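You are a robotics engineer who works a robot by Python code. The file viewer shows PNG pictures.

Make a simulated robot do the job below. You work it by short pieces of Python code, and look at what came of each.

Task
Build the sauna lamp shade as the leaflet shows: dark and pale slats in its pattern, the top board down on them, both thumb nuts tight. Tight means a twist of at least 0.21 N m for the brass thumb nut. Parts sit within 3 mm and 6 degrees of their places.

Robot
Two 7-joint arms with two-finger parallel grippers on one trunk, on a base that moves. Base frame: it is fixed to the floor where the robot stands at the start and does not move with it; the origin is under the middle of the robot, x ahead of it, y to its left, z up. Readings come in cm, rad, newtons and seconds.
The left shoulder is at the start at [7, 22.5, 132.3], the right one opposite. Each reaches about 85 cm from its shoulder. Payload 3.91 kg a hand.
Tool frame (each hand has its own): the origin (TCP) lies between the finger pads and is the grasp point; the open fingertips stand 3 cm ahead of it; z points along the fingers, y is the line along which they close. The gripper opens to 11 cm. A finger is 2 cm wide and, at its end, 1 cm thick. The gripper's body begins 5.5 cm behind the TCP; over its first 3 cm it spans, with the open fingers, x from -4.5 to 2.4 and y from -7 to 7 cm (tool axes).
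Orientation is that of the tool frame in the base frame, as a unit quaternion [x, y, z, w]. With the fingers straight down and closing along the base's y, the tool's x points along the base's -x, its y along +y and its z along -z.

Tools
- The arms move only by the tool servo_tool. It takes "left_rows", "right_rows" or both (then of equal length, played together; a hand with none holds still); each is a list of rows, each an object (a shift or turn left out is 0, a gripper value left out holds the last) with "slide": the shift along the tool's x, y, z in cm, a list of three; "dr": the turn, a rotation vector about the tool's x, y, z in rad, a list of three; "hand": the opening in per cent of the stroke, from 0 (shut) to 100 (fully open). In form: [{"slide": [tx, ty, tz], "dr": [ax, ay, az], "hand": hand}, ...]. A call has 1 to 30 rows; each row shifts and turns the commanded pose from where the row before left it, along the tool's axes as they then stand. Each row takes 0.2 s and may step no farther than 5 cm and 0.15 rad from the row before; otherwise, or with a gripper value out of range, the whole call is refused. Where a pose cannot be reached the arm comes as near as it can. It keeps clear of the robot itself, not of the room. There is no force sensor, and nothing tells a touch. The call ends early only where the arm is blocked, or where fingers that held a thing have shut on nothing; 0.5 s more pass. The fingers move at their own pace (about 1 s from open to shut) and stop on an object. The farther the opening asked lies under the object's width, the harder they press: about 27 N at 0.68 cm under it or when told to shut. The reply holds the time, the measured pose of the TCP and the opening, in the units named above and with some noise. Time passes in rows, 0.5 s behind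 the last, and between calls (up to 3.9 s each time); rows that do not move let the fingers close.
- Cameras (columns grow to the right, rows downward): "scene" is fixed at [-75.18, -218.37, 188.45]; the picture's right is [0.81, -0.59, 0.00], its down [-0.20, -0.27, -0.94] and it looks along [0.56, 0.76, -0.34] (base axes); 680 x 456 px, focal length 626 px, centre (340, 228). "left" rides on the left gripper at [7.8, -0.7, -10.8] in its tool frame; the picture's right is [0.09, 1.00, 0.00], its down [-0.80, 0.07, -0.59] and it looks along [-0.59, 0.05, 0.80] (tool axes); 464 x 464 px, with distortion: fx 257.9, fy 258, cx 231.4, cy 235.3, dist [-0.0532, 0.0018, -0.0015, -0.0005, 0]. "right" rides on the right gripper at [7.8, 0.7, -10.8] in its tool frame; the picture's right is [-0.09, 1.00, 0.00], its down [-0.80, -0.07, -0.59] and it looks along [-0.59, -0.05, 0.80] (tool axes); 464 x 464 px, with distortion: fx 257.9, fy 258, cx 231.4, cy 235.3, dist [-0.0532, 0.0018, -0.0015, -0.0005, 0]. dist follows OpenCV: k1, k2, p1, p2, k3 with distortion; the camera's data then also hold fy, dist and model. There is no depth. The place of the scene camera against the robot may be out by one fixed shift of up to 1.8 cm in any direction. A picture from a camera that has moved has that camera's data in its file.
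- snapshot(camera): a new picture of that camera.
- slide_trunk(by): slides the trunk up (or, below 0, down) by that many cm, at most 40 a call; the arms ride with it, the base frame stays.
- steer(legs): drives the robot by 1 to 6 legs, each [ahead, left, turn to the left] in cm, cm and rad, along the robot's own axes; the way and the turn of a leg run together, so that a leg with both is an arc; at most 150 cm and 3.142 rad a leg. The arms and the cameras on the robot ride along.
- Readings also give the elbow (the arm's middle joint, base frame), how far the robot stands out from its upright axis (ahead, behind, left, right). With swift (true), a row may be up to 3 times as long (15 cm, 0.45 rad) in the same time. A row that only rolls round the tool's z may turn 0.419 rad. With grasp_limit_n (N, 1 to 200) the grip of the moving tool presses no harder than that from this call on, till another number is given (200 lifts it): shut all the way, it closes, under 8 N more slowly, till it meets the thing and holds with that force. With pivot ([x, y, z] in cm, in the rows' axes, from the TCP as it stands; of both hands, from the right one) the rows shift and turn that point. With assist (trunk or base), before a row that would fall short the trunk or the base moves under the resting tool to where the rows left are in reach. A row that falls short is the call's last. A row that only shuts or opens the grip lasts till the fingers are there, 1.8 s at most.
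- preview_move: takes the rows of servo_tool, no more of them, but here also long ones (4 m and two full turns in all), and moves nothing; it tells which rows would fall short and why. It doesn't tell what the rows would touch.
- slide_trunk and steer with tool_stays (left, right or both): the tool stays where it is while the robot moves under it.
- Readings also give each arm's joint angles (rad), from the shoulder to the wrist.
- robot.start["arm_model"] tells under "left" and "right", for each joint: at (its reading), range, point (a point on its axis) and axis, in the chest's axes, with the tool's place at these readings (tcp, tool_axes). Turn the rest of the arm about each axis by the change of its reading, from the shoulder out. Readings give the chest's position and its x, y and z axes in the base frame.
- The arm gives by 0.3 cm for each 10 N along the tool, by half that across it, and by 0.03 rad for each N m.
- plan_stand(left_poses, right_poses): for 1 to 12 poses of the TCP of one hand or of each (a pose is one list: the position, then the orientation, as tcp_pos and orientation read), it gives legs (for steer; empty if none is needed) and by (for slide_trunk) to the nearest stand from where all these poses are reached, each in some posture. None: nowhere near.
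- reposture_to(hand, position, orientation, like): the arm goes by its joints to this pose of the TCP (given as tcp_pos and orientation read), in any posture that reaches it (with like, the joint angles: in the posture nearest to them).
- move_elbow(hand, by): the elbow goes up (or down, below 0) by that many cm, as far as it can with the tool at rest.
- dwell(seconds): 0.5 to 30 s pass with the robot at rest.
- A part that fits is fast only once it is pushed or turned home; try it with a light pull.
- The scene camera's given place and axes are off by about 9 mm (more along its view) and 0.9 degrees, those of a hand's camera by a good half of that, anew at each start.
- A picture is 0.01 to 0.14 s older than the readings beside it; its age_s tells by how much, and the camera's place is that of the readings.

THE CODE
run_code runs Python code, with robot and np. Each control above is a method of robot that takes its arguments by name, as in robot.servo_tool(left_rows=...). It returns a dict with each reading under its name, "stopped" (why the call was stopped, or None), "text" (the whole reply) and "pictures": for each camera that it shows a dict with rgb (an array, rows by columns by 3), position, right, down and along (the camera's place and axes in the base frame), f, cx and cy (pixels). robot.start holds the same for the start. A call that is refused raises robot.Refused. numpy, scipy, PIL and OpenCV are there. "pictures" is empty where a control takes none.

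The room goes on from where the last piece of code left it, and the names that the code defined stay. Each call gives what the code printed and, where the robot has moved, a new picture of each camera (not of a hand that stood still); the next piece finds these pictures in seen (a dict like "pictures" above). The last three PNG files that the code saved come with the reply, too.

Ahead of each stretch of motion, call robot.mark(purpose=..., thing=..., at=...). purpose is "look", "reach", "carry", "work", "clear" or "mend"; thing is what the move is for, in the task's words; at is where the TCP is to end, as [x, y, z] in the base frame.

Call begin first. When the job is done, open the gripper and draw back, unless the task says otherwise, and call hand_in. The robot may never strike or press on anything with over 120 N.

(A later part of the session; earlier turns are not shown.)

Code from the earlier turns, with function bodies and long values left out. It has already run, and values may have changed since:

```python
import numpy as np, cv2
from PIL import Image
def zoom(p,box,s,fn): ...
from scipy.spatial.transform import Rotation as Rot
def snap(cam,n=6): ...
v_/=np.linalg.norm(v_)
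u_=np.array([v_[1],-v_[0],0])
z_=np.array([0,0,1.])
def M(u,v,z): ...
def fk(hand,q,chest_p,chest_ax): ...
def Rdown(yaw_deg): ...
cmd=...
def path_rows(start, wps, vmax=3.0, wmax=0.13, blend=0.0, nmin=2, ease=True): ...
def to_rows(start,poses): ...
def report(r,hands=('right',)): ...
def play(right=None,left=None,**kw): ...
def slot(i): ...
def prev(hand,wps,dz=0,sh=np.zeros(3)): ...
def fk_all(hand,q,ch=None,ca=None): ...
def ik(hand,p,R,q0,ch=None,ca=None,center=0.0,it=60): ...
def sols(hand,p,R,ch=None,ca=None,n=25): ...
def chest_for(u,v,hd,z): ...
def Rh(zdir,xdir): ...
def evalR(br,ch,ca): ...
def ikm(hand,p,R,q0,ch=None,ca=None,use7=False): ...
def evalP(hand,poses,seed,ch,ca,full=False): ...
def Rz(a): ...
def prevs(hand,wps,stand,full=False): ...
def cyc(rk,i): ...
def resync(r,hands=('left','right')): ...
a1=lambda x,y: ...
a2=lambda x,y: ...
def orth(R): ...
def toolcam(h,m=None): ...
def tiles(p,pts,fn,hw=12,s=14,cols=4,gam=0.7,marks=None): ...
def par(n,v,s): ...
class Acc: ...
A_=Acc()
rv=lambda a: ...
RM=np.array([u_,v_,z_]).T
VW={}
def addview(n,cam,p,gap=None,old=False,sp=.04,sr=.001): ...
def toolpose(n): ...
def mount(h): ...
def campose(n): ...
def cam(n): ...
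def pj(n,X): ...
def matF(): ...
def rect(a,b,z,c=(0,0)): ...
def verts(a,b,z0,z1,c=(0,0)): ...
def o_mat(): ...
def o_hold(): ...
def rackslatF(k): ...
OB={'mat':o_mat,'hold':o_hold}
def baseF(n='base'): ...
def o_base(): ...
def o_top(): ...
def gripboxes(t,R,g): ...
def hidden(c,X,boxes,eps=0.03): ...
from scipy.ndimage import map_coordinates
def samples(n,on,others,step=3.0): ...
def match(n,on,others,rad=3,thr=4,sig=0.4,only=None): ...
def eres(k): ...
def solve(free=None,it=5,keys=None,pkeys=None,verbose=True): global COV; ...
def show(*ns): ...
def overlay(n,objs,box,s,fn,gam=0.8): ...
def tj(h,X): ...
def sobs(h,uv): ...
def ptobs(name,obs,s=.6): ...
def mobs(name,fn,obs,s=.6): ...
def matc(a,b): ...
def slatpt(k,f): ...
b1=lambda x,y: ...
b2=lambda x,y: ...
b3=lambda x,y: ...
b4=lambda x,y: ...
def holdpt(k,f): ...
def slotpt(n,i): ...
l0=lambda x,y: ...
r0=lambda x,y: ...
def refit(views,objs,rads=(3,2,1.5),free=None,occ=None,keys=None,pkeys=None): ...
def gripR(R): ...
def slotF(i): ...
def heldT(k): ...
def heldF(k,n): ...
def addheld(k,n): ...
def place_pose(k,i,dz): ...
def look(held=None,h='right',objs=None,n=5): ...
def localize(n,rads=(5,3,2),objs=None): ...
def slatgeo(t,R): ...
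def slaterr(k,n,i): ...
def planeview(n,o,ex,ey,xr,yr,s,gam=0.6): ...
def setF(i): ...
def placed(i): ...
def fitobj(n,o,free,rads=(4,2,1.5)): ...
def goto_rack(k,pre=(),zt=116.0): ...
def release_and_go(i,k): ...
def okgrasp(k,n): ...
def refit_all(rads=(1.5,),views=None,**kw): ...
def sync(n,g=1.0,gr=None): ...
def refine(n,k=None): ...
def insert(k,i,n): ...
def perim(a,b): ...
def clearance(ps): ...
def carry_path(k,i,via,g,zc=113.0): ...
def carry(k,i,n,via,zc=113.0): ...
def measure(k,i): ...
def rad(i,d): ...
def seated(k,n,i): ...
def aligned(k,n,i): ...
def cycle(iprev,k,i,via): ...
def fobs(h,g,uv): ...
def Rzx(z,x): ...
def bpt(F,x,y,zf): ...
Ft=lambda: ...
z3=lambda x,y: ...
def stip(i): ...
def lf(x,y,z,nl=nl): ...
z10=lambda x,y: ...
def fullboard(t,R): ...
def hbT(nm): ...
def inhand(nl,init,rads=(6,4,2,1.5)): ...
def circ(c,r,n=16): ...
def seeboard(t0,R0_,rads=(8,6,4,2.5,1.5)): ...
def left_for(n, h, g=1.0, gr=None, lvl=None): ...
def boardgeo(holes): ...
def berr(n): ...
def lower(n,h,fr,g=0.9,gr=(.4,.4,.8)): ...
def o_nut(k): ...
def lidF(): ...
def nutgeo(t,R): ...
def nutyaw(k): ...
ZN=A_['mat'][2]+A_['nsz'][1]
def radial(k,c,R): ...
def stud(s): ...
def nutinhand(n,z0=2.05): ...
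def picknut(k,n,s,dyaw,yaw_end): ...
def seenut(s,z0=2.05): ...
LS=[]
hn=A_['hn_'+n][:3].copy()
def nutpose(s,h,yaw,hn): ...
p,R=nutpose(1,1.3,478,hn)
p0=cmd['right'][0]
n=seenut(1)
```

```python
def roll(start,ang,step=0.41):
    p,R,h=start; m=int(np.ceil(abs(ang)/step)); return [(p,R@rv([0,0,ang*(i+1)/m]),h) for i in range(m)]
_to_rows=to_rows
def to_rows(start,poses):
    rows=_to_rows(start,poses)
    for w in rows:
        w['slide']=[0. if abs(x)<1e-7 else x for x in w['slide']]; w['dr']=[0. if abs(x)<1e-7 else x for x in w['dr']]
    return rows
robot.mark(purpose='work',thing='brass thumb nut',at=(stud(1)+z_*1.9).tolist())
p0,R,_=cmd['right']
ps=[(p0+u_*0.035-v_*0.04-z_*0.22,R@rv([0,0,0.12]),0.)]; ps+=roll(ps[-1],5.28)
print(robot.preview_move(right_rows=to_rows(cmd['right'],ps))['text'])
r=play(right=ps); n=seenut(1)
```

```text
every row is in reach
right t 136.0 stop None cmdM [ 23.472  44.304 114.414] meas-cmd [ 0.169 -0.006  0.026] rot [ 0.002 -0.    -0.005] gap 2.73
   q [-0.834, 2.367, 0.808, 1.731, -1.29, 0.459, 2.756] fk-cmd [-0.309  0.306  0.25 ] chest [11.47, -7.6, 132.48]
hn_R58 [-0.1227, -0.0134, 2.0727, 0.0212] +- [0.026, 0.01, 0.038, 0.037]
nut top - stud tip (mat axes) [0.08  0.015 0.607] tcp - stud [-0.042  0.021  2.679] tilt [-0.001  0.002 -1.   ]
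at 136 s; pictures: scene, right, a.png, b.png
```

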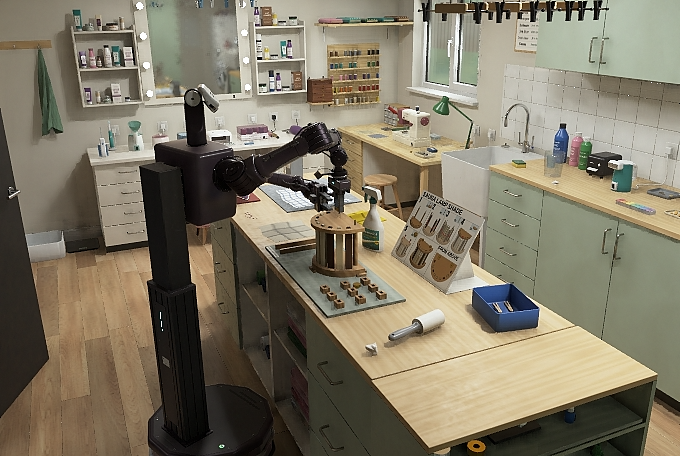

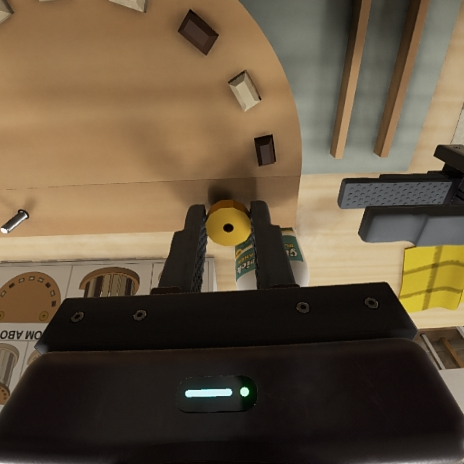

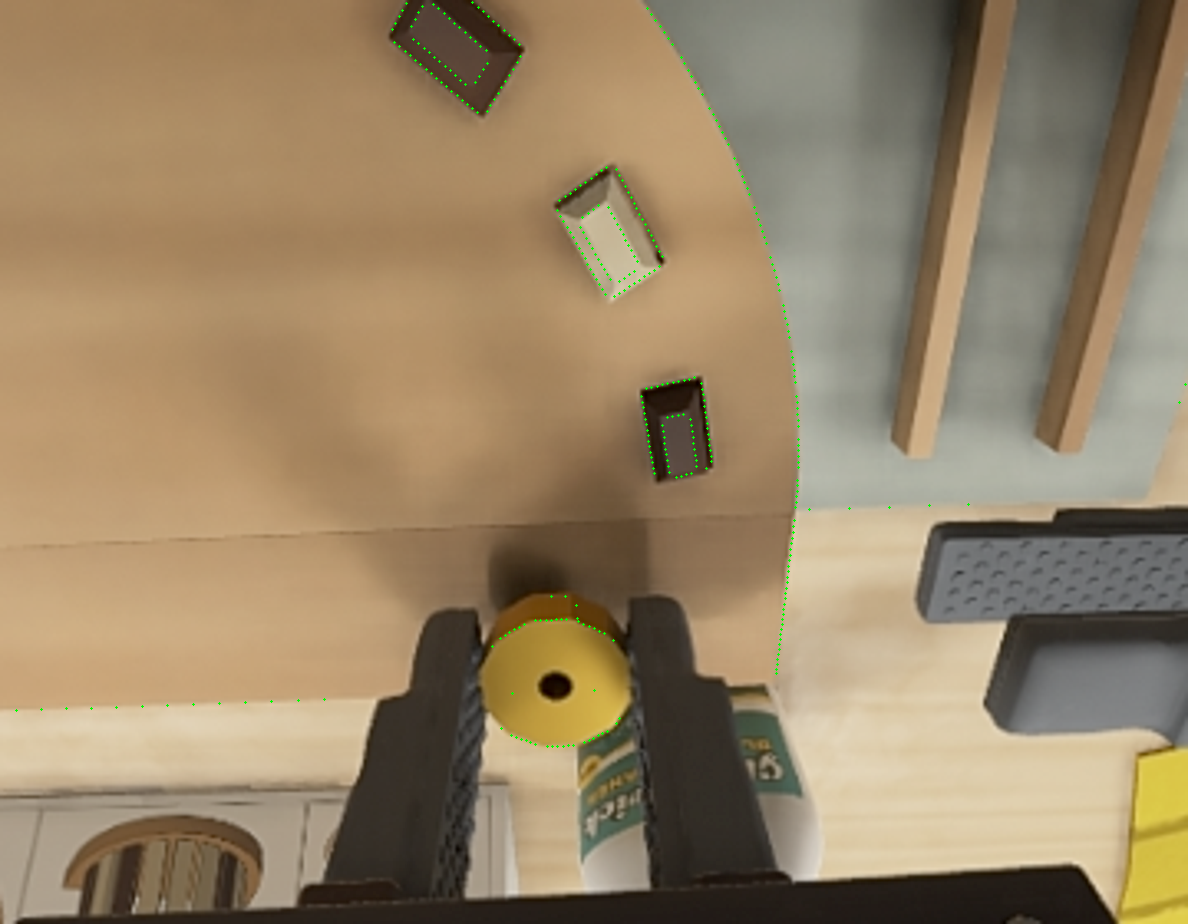

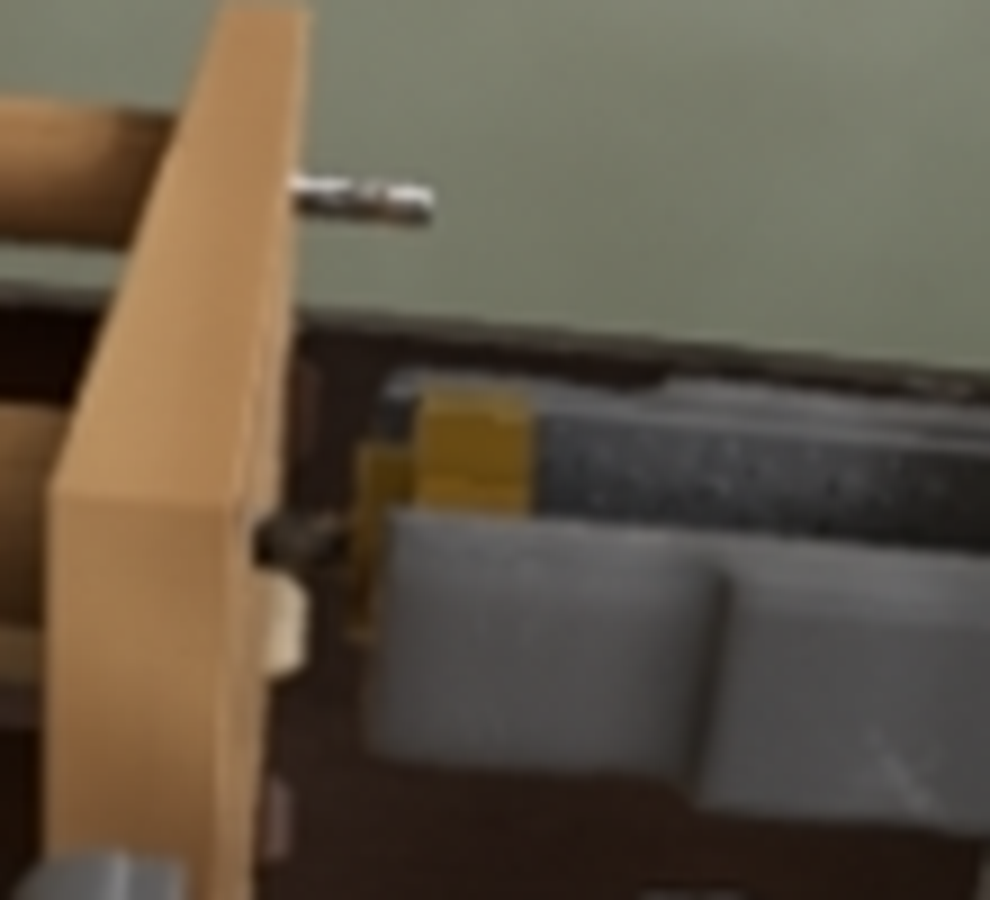

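```python
p0,R,_=cmd['right']
ps=[(p0,R,35.)]; ps+=roll(ps[-1],-np.radians(300))
r=play(right=ps); n=seenut(1)
```

```text
right t 139.8 stop None cmdM [ 23.472  44.304 114.414] meas-cmd [ 0.13  -0.065  0.046] rot [-0.004 -0.005 -0.006] gap 3.84
   q [-0.712, 2.45, 0.616, 1.768, -1.127, 0.539, -2.417] fk-cmd [-0.411  0.144  0.296] chest [11.35, -7.62, 132.46]
hn_R59 [0.2439, 0.0561, 2.1319, 0.066] +- [0.025, 0.008, 0.041, 0.036]
nut top - stud tip (mat axes) [-0.104  0.286  0.603] tcp - stud [-0.038  0.05   2.735] tilt [ 0.007 -0.001 -1.   ]
at 140 s; pictures: scene, right, a.png, b.png
```

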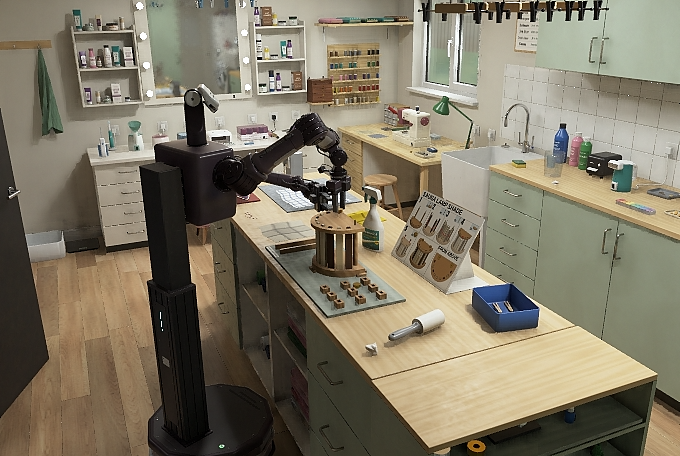

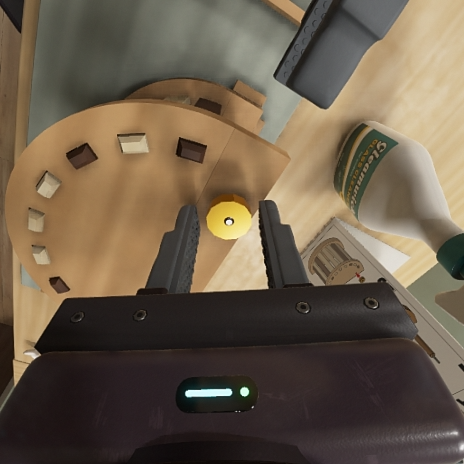

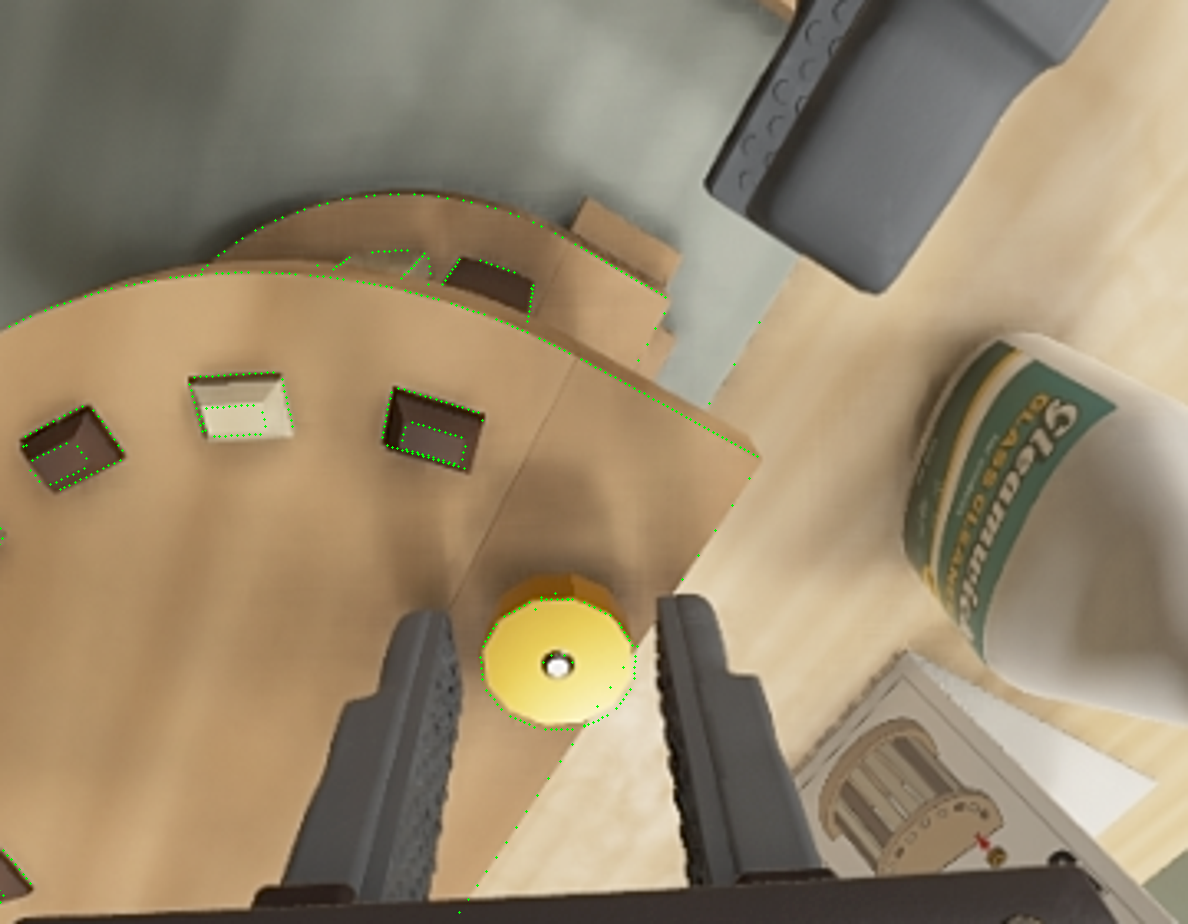

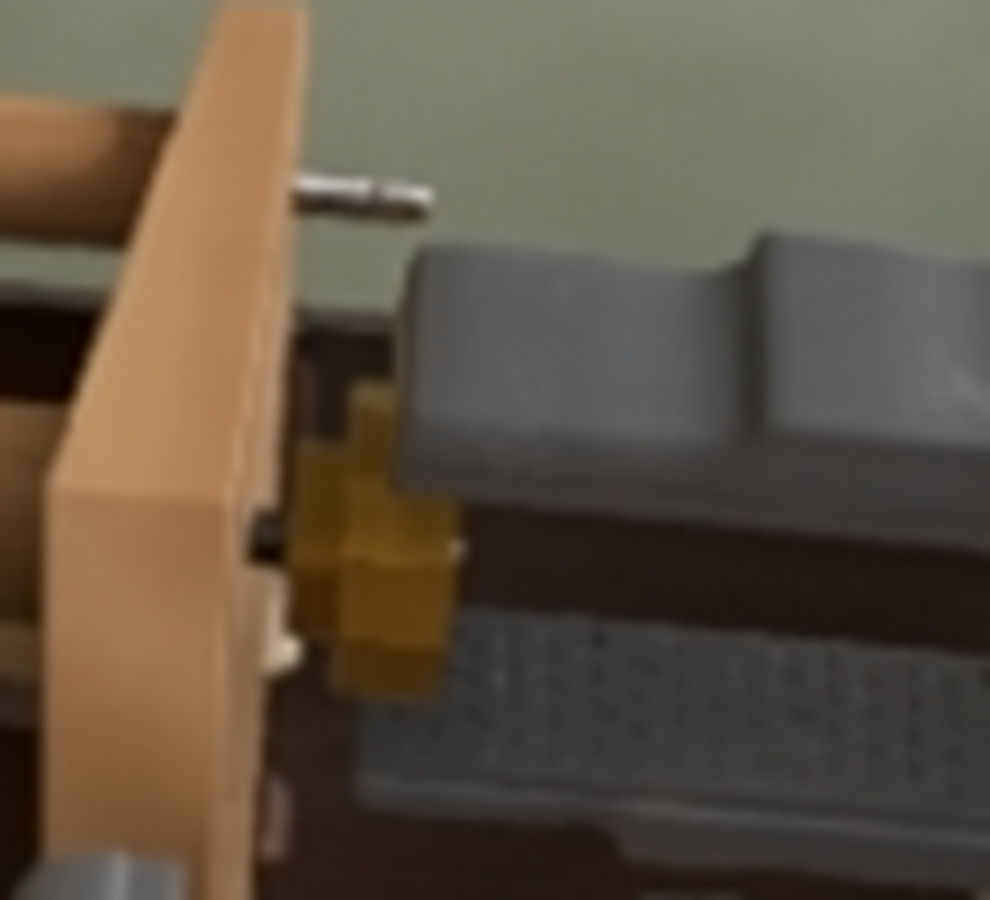

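```python
def nutonstud(n,s,h0):
    nm='ns_'+n; par(nm,[0,0,h0,0],[.04,.04,.3,.2])
    def f():
        t,R=toolpose(n); h=A_[nm]; return nutgeo(stud(s)+h[:3],R@rv([0,0,h[3]]))
    OB['N'+n]=f
    for rd in (4,2,1.5):
        match(n,'N'+n,[],rd,only=list(range(12))); solve([nm],keys=[(n,'N'+n)],pkeys=[],verbose=False)
    show(nm); radial(n,stud(s)+A_[nm][:3],toolpose(n)[1])
def seenut2(s,h0=0.0):
    n=look(); VW[n]['extra']=gripboxes(cmd['left'][0],cmd['left'][1],2.9)
    t,R=toolpose(n); VW[n]['extra'].append((stud(s)+z_*(h0-.85),R,np.array([1.5,1.5,.8]))); localize(n); VW[n]['extra'].pop()
    nutonstud(n,s,h0); t,R=toolpose(n); print('tcp - stud',RM.T@(t-stud(s)),'cmd - stud',RM.T@(cmd['right'][0]-stud(s)),'tilt',RM.T@R[:,2],'roll err',Rot.from_matrix(cmd['right'][1].T@R).as_rotvec()[2].round(4))
    overlay(n,VW[n]['objs'],(130,100,330,280),4.5,'a.png')
    L=snap('left'); zoom(L,(195,95,275,180),10,'b.png'); LS.append(L); return n
nutonstud(n,1,0)
p0,R,_=cmd['right']; p1=p0-z_*0.62+u_*0.03-v_*0.04
ps=[(p0-z_*0.3,R,35.),(p1,R,35.),(p1,R,0.),(p1-z_*0.2,R@rv([0,0,0.12]),0.)]; ps+=roll(ps[-1],np.radians(305)-0.12)
print(robot.preview_move(right_rows=to_rows(cmd['right'],ps))['text'])
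r=play(right=ps,grasp_limit_n=20); n=seenut2(1)
```

```text
ns_R59 [0.0361, -0.0179, -0.0162, 0.022] +- [0.01, 0.025, 0.042, 0.033]
R59 1.428 {10: (np.float64(0.001), np.float64(11.6)), 12: (np.float64(0.019), np.float64(1.1)), 14: (np.float64(0.001), np.float64(-2.0)), 16: (np.float64(0.001), np.float64(0.7)), 18: (np.float64(0.002), np.float64(0.2)), 20: (np.float64(0.002), np.float64(0.8)), 24: (np.float64(0.004), np.float64(-7.0))}
every row is in reach
right t 144.8 stop None cmdM [ 23.502  44.264 113.594] meas-cmd [ 0.18   0.033 -0.004] rot [-0.    -0.002 -0.001] gap 2.75
   q [-0.846, 2.365, 0.805, 1.728, -1.278, 0.45, 2.847] fk-cmd [-0.3    0.299  0.389] chest [11.34, -7.58, 132.31]
ns_R60 [0.0349, -0.0096, -0.0765, 0.0016] +- [0.028, 0.015, 0.045, 0.039]
R60 1.447 {10: (np.float64(0.021), np.float64(11.8)), 12: (np.float64(0.022), np.float64(-2.2)), 14: (np.float64(0.009), np.float64(5.3)), 16: (np.float64(0.006), np.float64(-0.4)), 18: (np.float64(0.003), np.float64(-8.2)), 20: (np.float64(0.01), np.float64(-4.4)), 24: (np.float64(0.001), np.float64(6.1))}
tcp - stud [0.007 0.006 1.987] cmd - stud [-0.025  0.015  1.814] tilt [ 0.     0.003 -1.   ] roll err -0.0208
at 145 s; pictures: scene, right, a.png, b.png
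```

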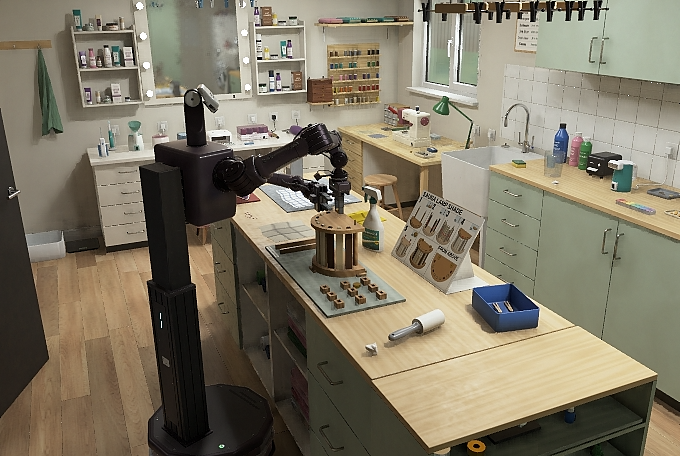

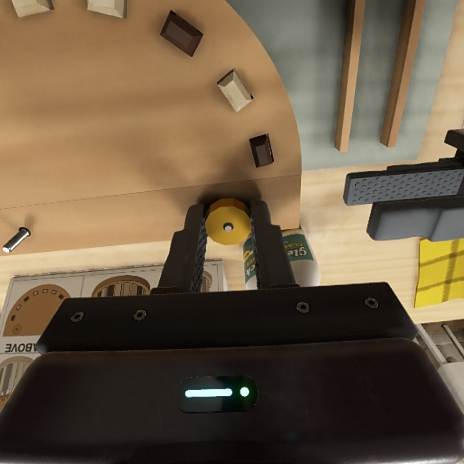

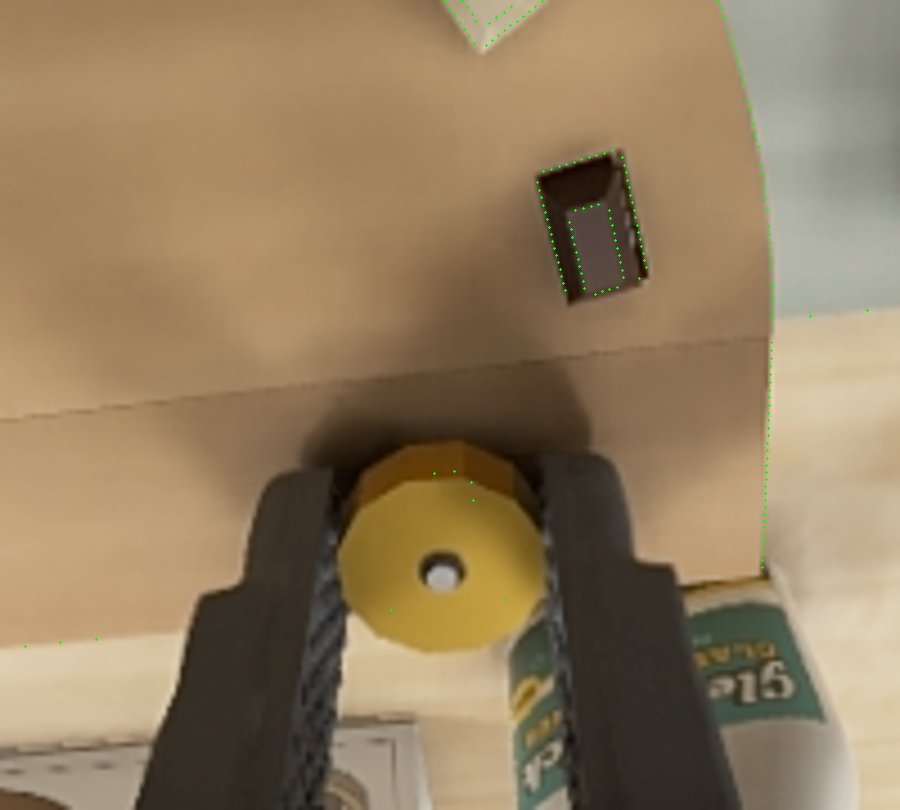

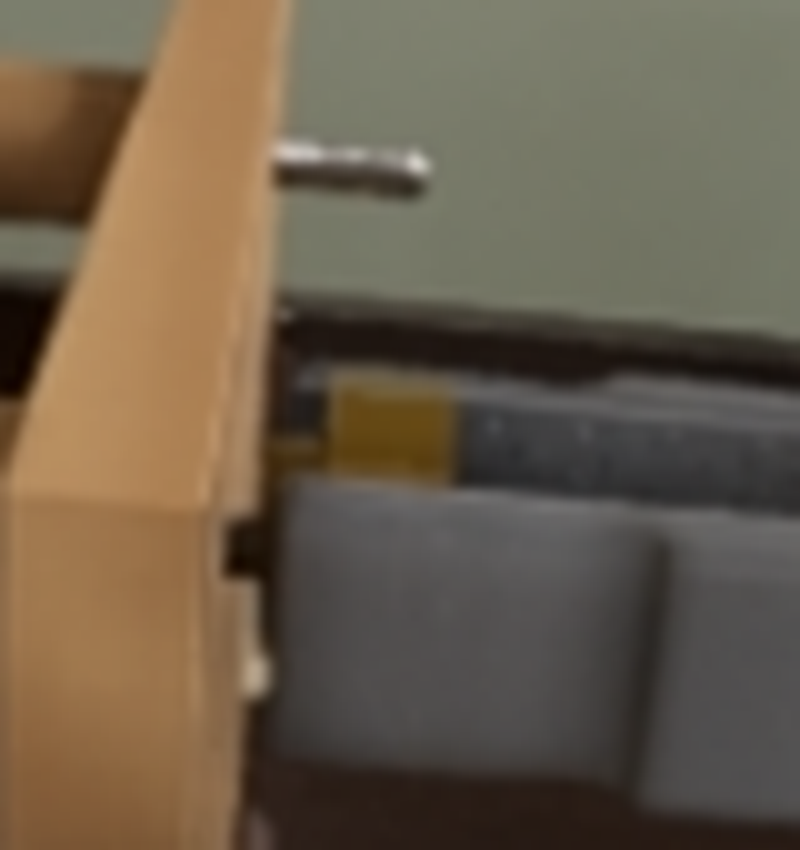

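```python
def stroke(s,back=330,fwd=330,up=0.14,down=0.22,h0=-0.1,mid=True,**kw):
    p0,R,_=cmd['right']
    ps=[(p0+z_*up,R,0.),(p0+z_*up,R,35.)]; ps+=roll(ps[-1],-np.radians(back),0.415)
    r=play(right=ps)
    if r['stopped']: return
    if mid:
        L=snap('left'); zoom(L,(195,95,275,180),10,'c.png'); LO.append(L)
    p0,R,_=cmd['right']
    ps=[(p0,R,0.),(p0-z_*down,R@rv([0,0,0.14]),0.)]; ps+=roll(ps[-1],np.radians(fwd)-0.14,kw.pop('step',0.415))
    r=play(right=ps,**kw); return seenut2(s,h0)
LO=[LS[-2]]
n=stroke(1)
```

```text
right t 148.9 stop None cmdM [ 23.502  44.264 113.734] meas-cmd [ 0.215  0.01  -0.094] rot [-0.005 -0.002 -0.009] gap 3.87
   q [-0.693, 2.484, 0.552, 1.773, -1.051, 0.559, -2.826] fk-cmd [-0.262  0.301  0.248] chest [11.37, -7.56, 132.36]
right t 153.2 stop None cmdM [ 23.502  44.264 113.514] meas-cmd [0.156 0.141 0.136] rot [-0.002 -0.002  0.003] gap 2.73
   q [-0.848, 2.361, 0.805, 1.733, -1.274, 0.443, 2.854] fk-cmd [-0.146  0.185  0.315] chest [11.5, -7.71, 132.34]
ns_R61 [0.0321, -0.005, -0.1908, 0.0124] +- [0.028, 0.015, 0.045, 0.038]
R61 1.443 {10: (np.float64(0.014), np.float64(12.3)), 12: (np.float64(0.022), np.float64(-0.2)), 14: (np.float64(0.003), np.float64(3.5)), 16: (np.float64(0.006), np.float64(-3.7)), 18: (np.float64(0.013), np.float64(8.9)), 20: (np.float64(0.013), np.float64(-1.1)), 24: (np.float64(0.008), np.float64(6.7))}
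tcp - stud [0.021 0.011 1.91 ] cmd - stud [-0.025  0.015  1.734] tilt [ 0.004  0.003 -1.   ] roll err -0.0043
at 153 s; pictures: scene, c.png, a.png, b.png
```

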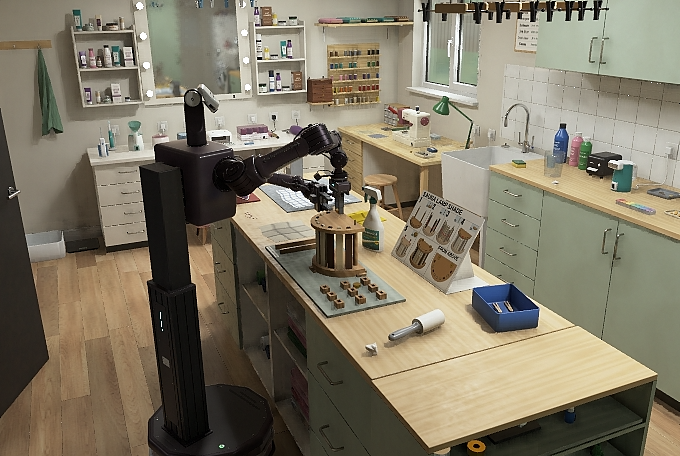

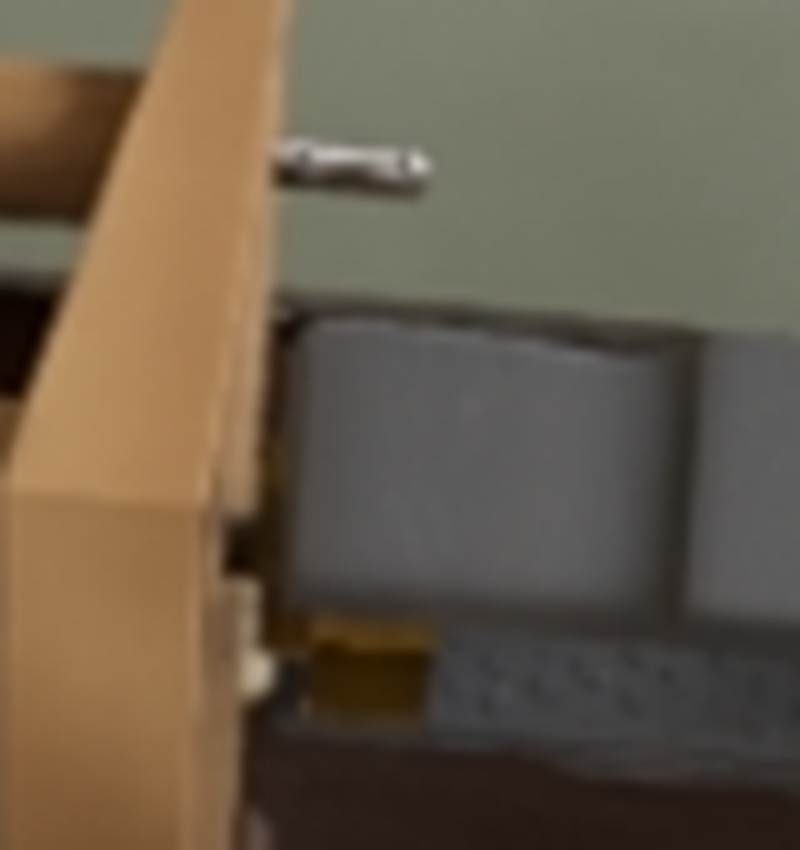

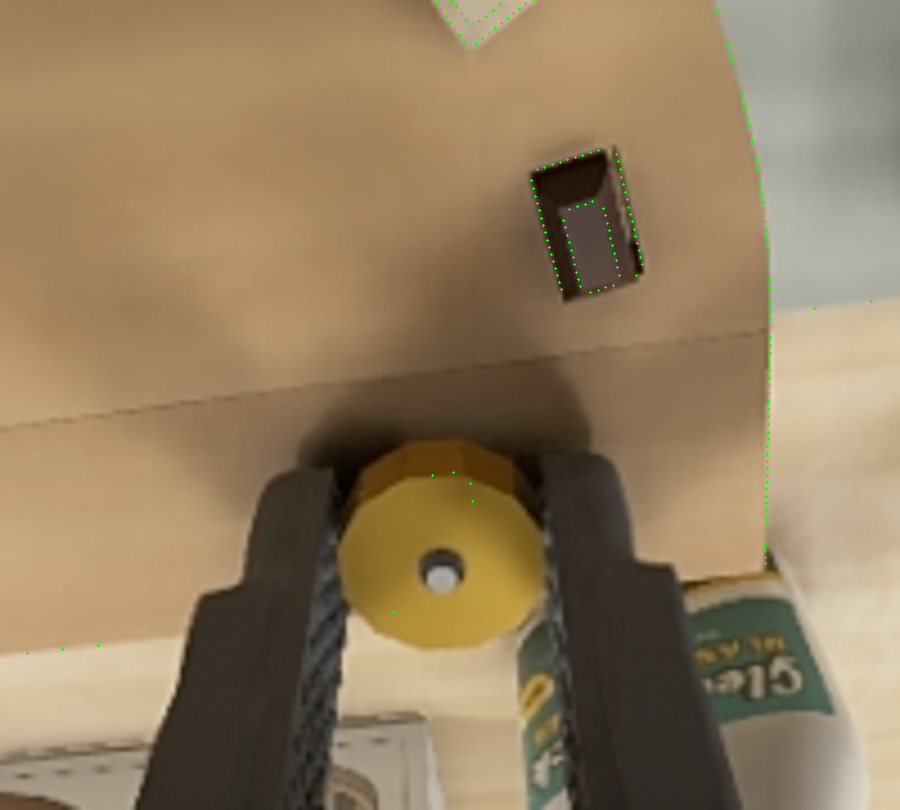

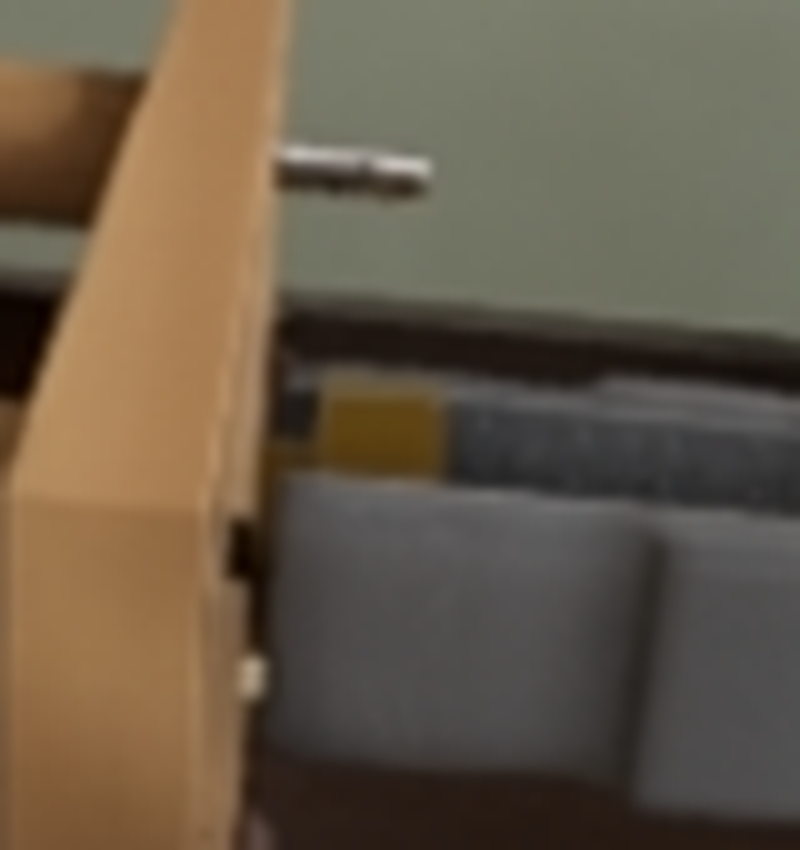

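```python
def edgex(img,rows,x0,x1,sign,fn):
    f=fn(img['flt']); xs=np.arange(x0,x1,.05); out=[]
    for y in rows:
        pr=map_coordinates(cv2.GaussianBlur(f,(0,0),.7),[np.full(len(xs),y),xs],order=3); out.append(xs[np.argmax(sign*np.diff(pr))])
    return np.mean(out)
RB=lambda f:f[...,0]-f[...,2]
def nuth1(L):
    return (edgex(L,range(135,141),234,246,-1,RB)-0.5*(edgex(L,range(95,107),218,228,-1,RB)+edgex(L,range(160,175),191,200,1,RB)))*0.087
n=stroke(1,up=0.22,down=0.2,h0=-0.27)
print([round(nuth1(L),3) for L in LS[-3:]])
```

```text
right t 156.9 stop None cmdM [ 23.502  44.264 113.734] meas-cmd [ 0.116  0.091 -0.014] rot [-0.002  0.001 -0.002] gap 3.89
   q [-0.693, 2.491, 0.545, 1.773, -1.044, 0.565, -2.817] fk-cmd [-0.293  0.228  0.066] chest [11.4, -7.66, 132.31]
right t 161.4 stop None cmdM [ 23.502  44.264 113.534] meas-cmd [ 0.225  0.156 -0.044] rot [-0.001 -0.008 -0.001] gap 2.75
   q [-0.843, 2.361, 0.799, 1.738, -1.269, 0.44, 2.854] fk-cmd [-0.165  0.195  0.219] chest [11.5, -7.66, 132.3]
ns_R62 [0.0275, -0.0118, -0.2886, 0.0083] +- [0.028, 0.015, 0.045, 0.038]
R62 1.447 {10: (np.float64(0.02), np.float64(11.9)), 12: (np.float64(0.028), np.float64(-0.2)), 14: (np.float64(0.004), np.float64(-7.7)), 16: (np.float64(0.003), np.float64(-2.0)), 18: (np.float64(0.013), np.float64(8.5)), 20: (np.float64(0.011), np.float64(-1.3)), 24: (np.float64(0.003), np.float64(0.9))}
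tcp - stud [0.022 0.003 1.892] cmd - stud [-0.025  0.015  1.754] tilt [ 0.008  0.003 -1.   ] roll err -0.0175
[np.float64(2.72), np.float64(2.631), np.float64(2.533)]
at 161 s; pictures: scene, c.png, a.png, b.png
```

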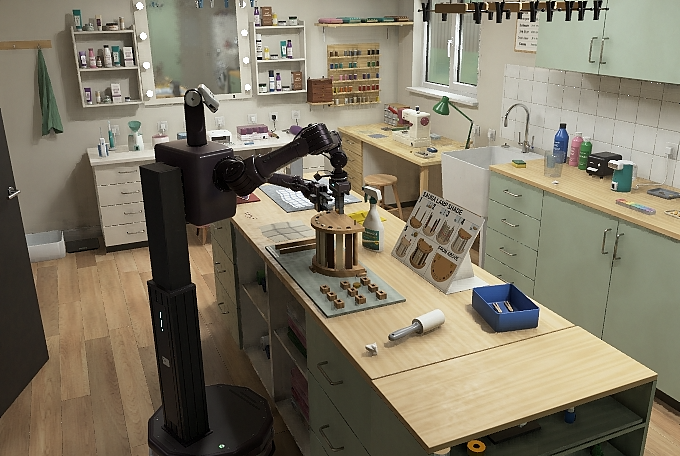

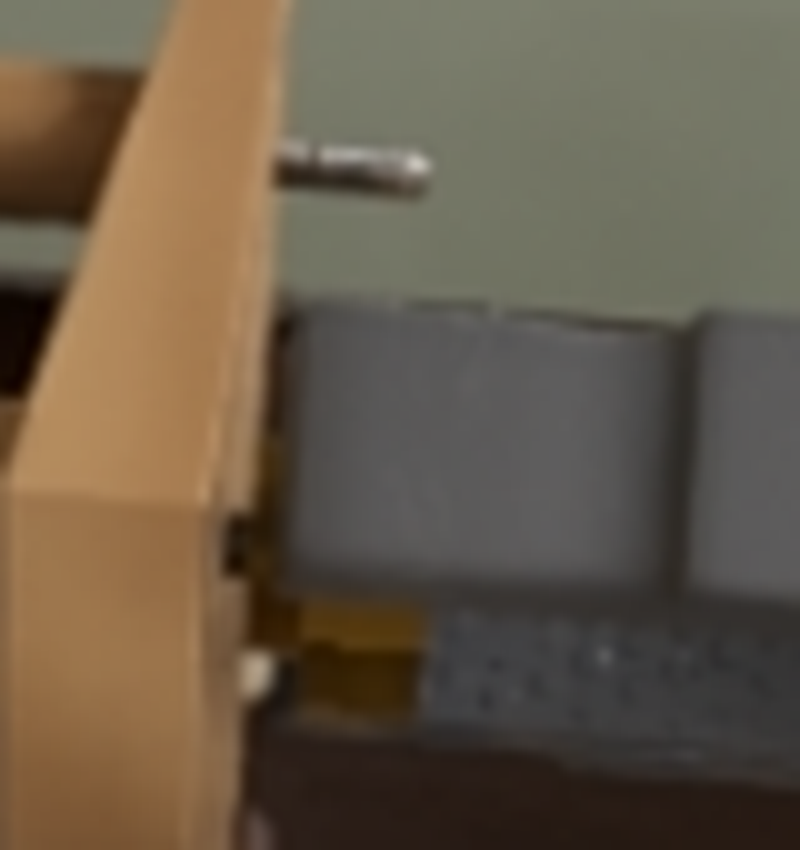

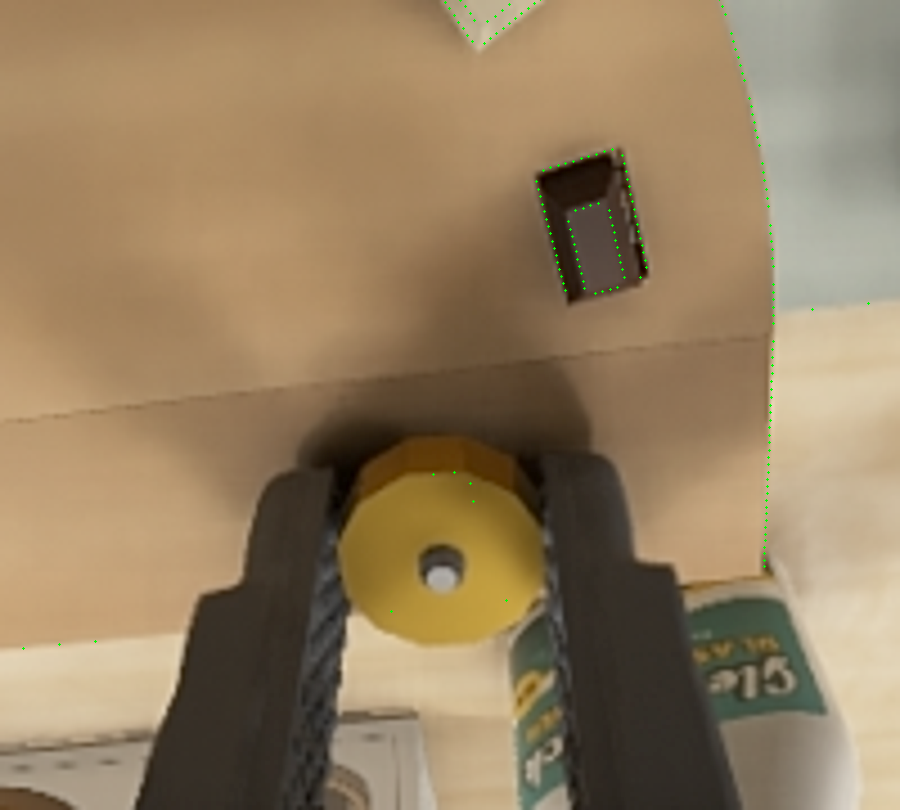

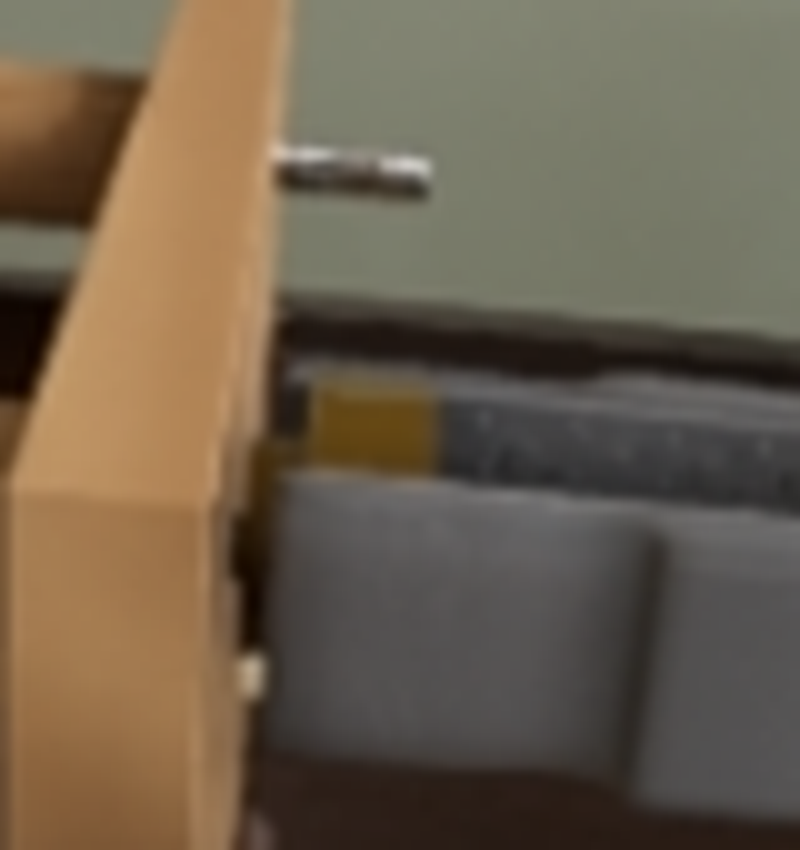

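```python
n=stroke(1,fwd=165,up=0.2,down=0.16,h0=-0.33,step=0.28,grasp_limit_n=18)
L=snap('left')
```

```text
right t 165.2 stop None cmdM [ 23.502  44.264 113.734] meas-cmd [ 0.212  0.214 -0.064] rot [-0.002  0.001 -0.004] gap 3.84
   q [-0.724, 2.457, 0.604, 1.763, -1.101, 0.541, -2.847] fk-cmd [-0.388  0.334  0.232] chest [11.31, -7.62, 132.39]
right t 168.6 stop None cmdM [ 23.502  44.264 113.574] meas-cmd [ 0.097  0.036 -0.024] rot [ 0.001 -0.004  0.001] gap 2.76
   q [-0.833, 2.374, 0.777, 1.735, -1.253, 0.461, -0.021] fk-cmd [-0.224  0.335  0.269] chest [11.51, -7.59, 132.42]
ns_R63 [-0.015, 0.0111, -0.3763, -0.0107] +- [0.026, 0.02, 0.047, 0.04]
R63 1.446 {10: (np.float64(0.005), np.float64(1.7)), 12: (np.float64(0.008), np.float64(-1.5)), 14: (np.float64(0.008), np.float64(-1.5)), 16: (np.float64(0.008), np.float64(8.3)), 18: (np.float64(0.004), np.float64(-5.7)), 20: (np.float64(0.007), np.float64(-1.2)), 24: (np.float64(0.003), np.float64(3.4))}
tcp - stud [-0.015 -0.018  1.882] cmd - stud [-0.025  0.015  1.794] tilt [-0.003  0.002 -1.   ] roll err -0.0055
at 169 s; pictures: scene, right, c.png, a.png, b.png
```

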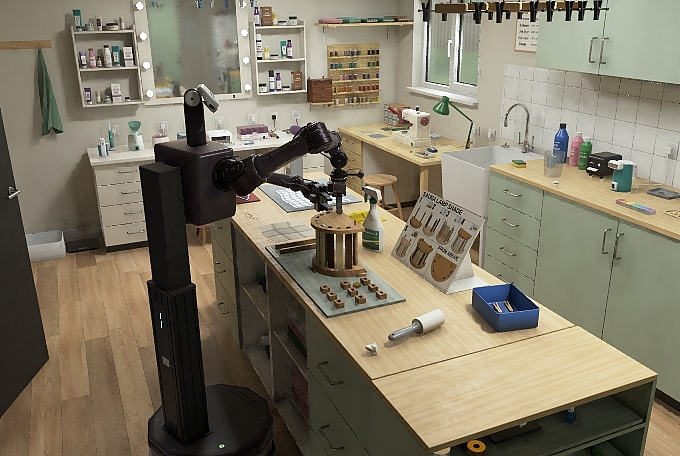

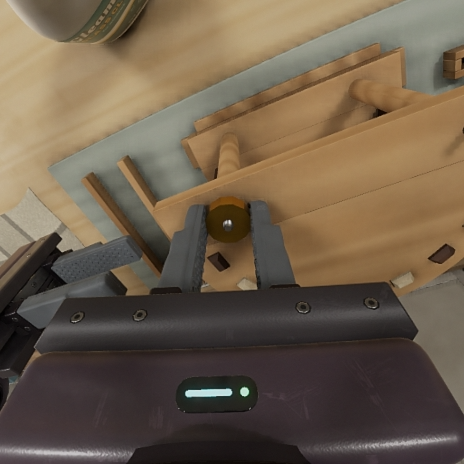

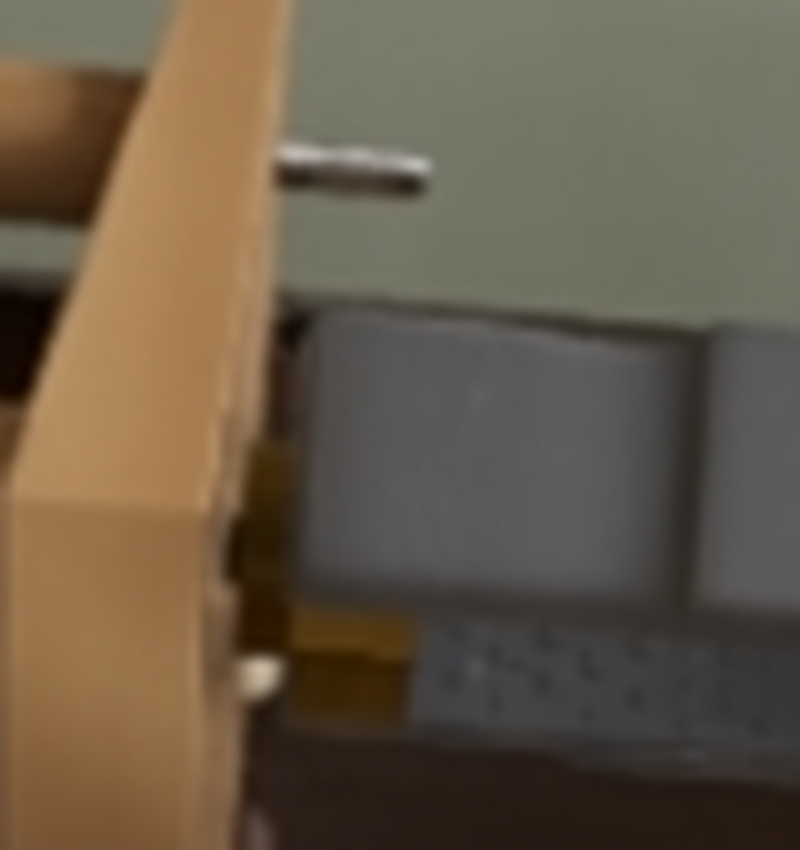

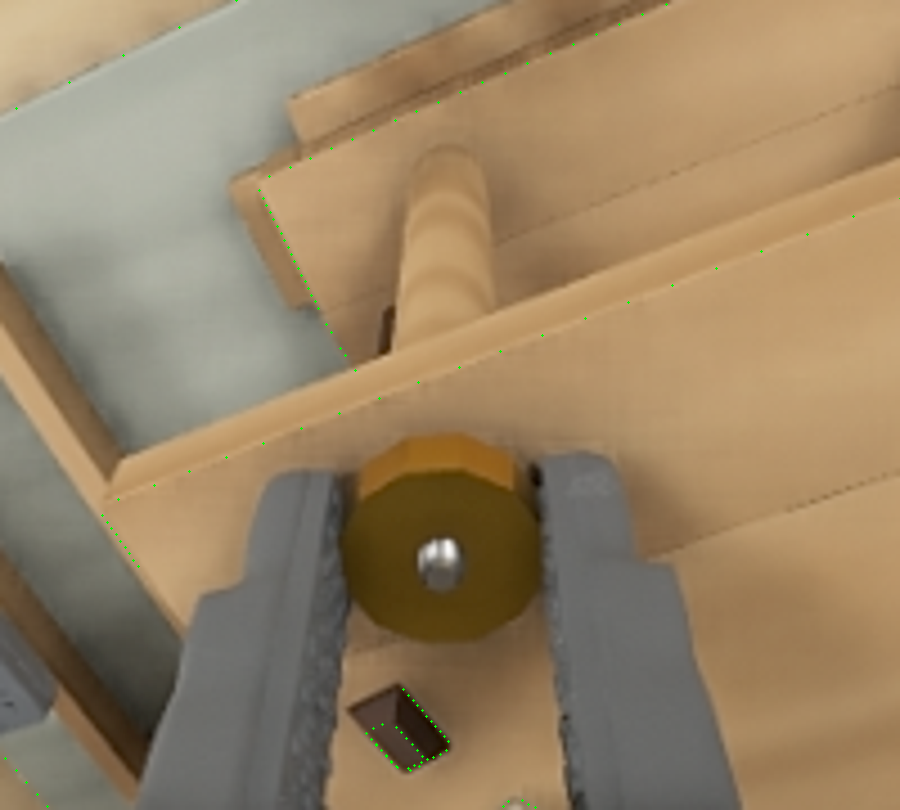

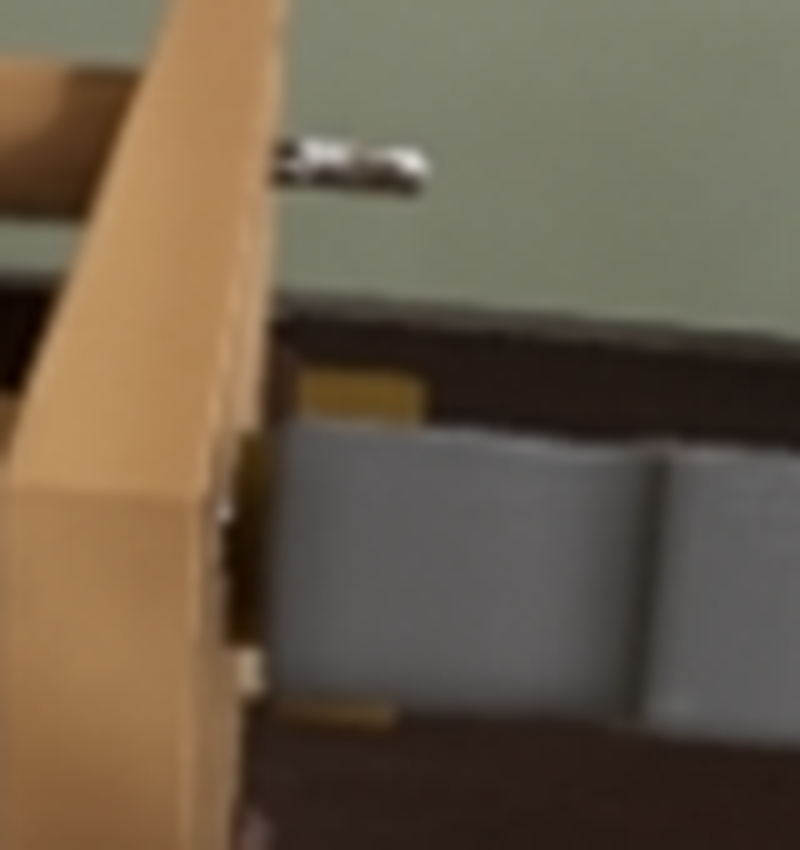

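```python
def more(s,deg,h0=-0.38,**kw):
    r=play(right=roll(cmd['right'],np.radians(deg),0.27),**kw); n=seenut2(s,h0)
    t,R=toolpose(n); Image.fromarray(planeview(n,stud(s)+A_['ns_'+n][:3],R[:,1],R[:,0],(-2,2),(-2,2.6),130,0.6)).save('c.png'); return n
n=more(1,75)
```

```text
right t 170.0 stop None cmdM [ 23.502  44.264 113.574] meas-cmd [0.139 0.219 0.026] rot [ 0.001 -0.002  0.   ] gap 2.76
   q [-0.822, 2.381, 0.759, 1.737, -1.236, 0.468, 1.293] fk-cmd [-0.275  0.469  0.172] chest [11.43, -7.46, 132.33]
ns_R64 [0.0212, 0.014, -0.3581, -0.0041] +- [0.016, 0.031, 0.049, 0.048]
R64 1.433 {10: (np.float64(0.008), np.float64(14.8)), 12: (np.float64(0.016), np.float64(2.2)), 14: (np.float64(0.012), np.float64(-1.4)), 16: (np.float64(0.002), np.float64(-7.0)), 18: (np.float64(0.006), np.float64(-9.6)), 20: (np.float64(0.002), np.float64(1.0)), 24: (np.float64(0.004), np.float64(-2.4))}
tcp - stud [0.007 0.013 1.886] cmd - stud [-0.025  0.015  1.794] tilt [-0.001  0.005 -1.   ] roll err -0.0051
at 170 s; pictures: scene, right, a.png, b.png, c.png
```

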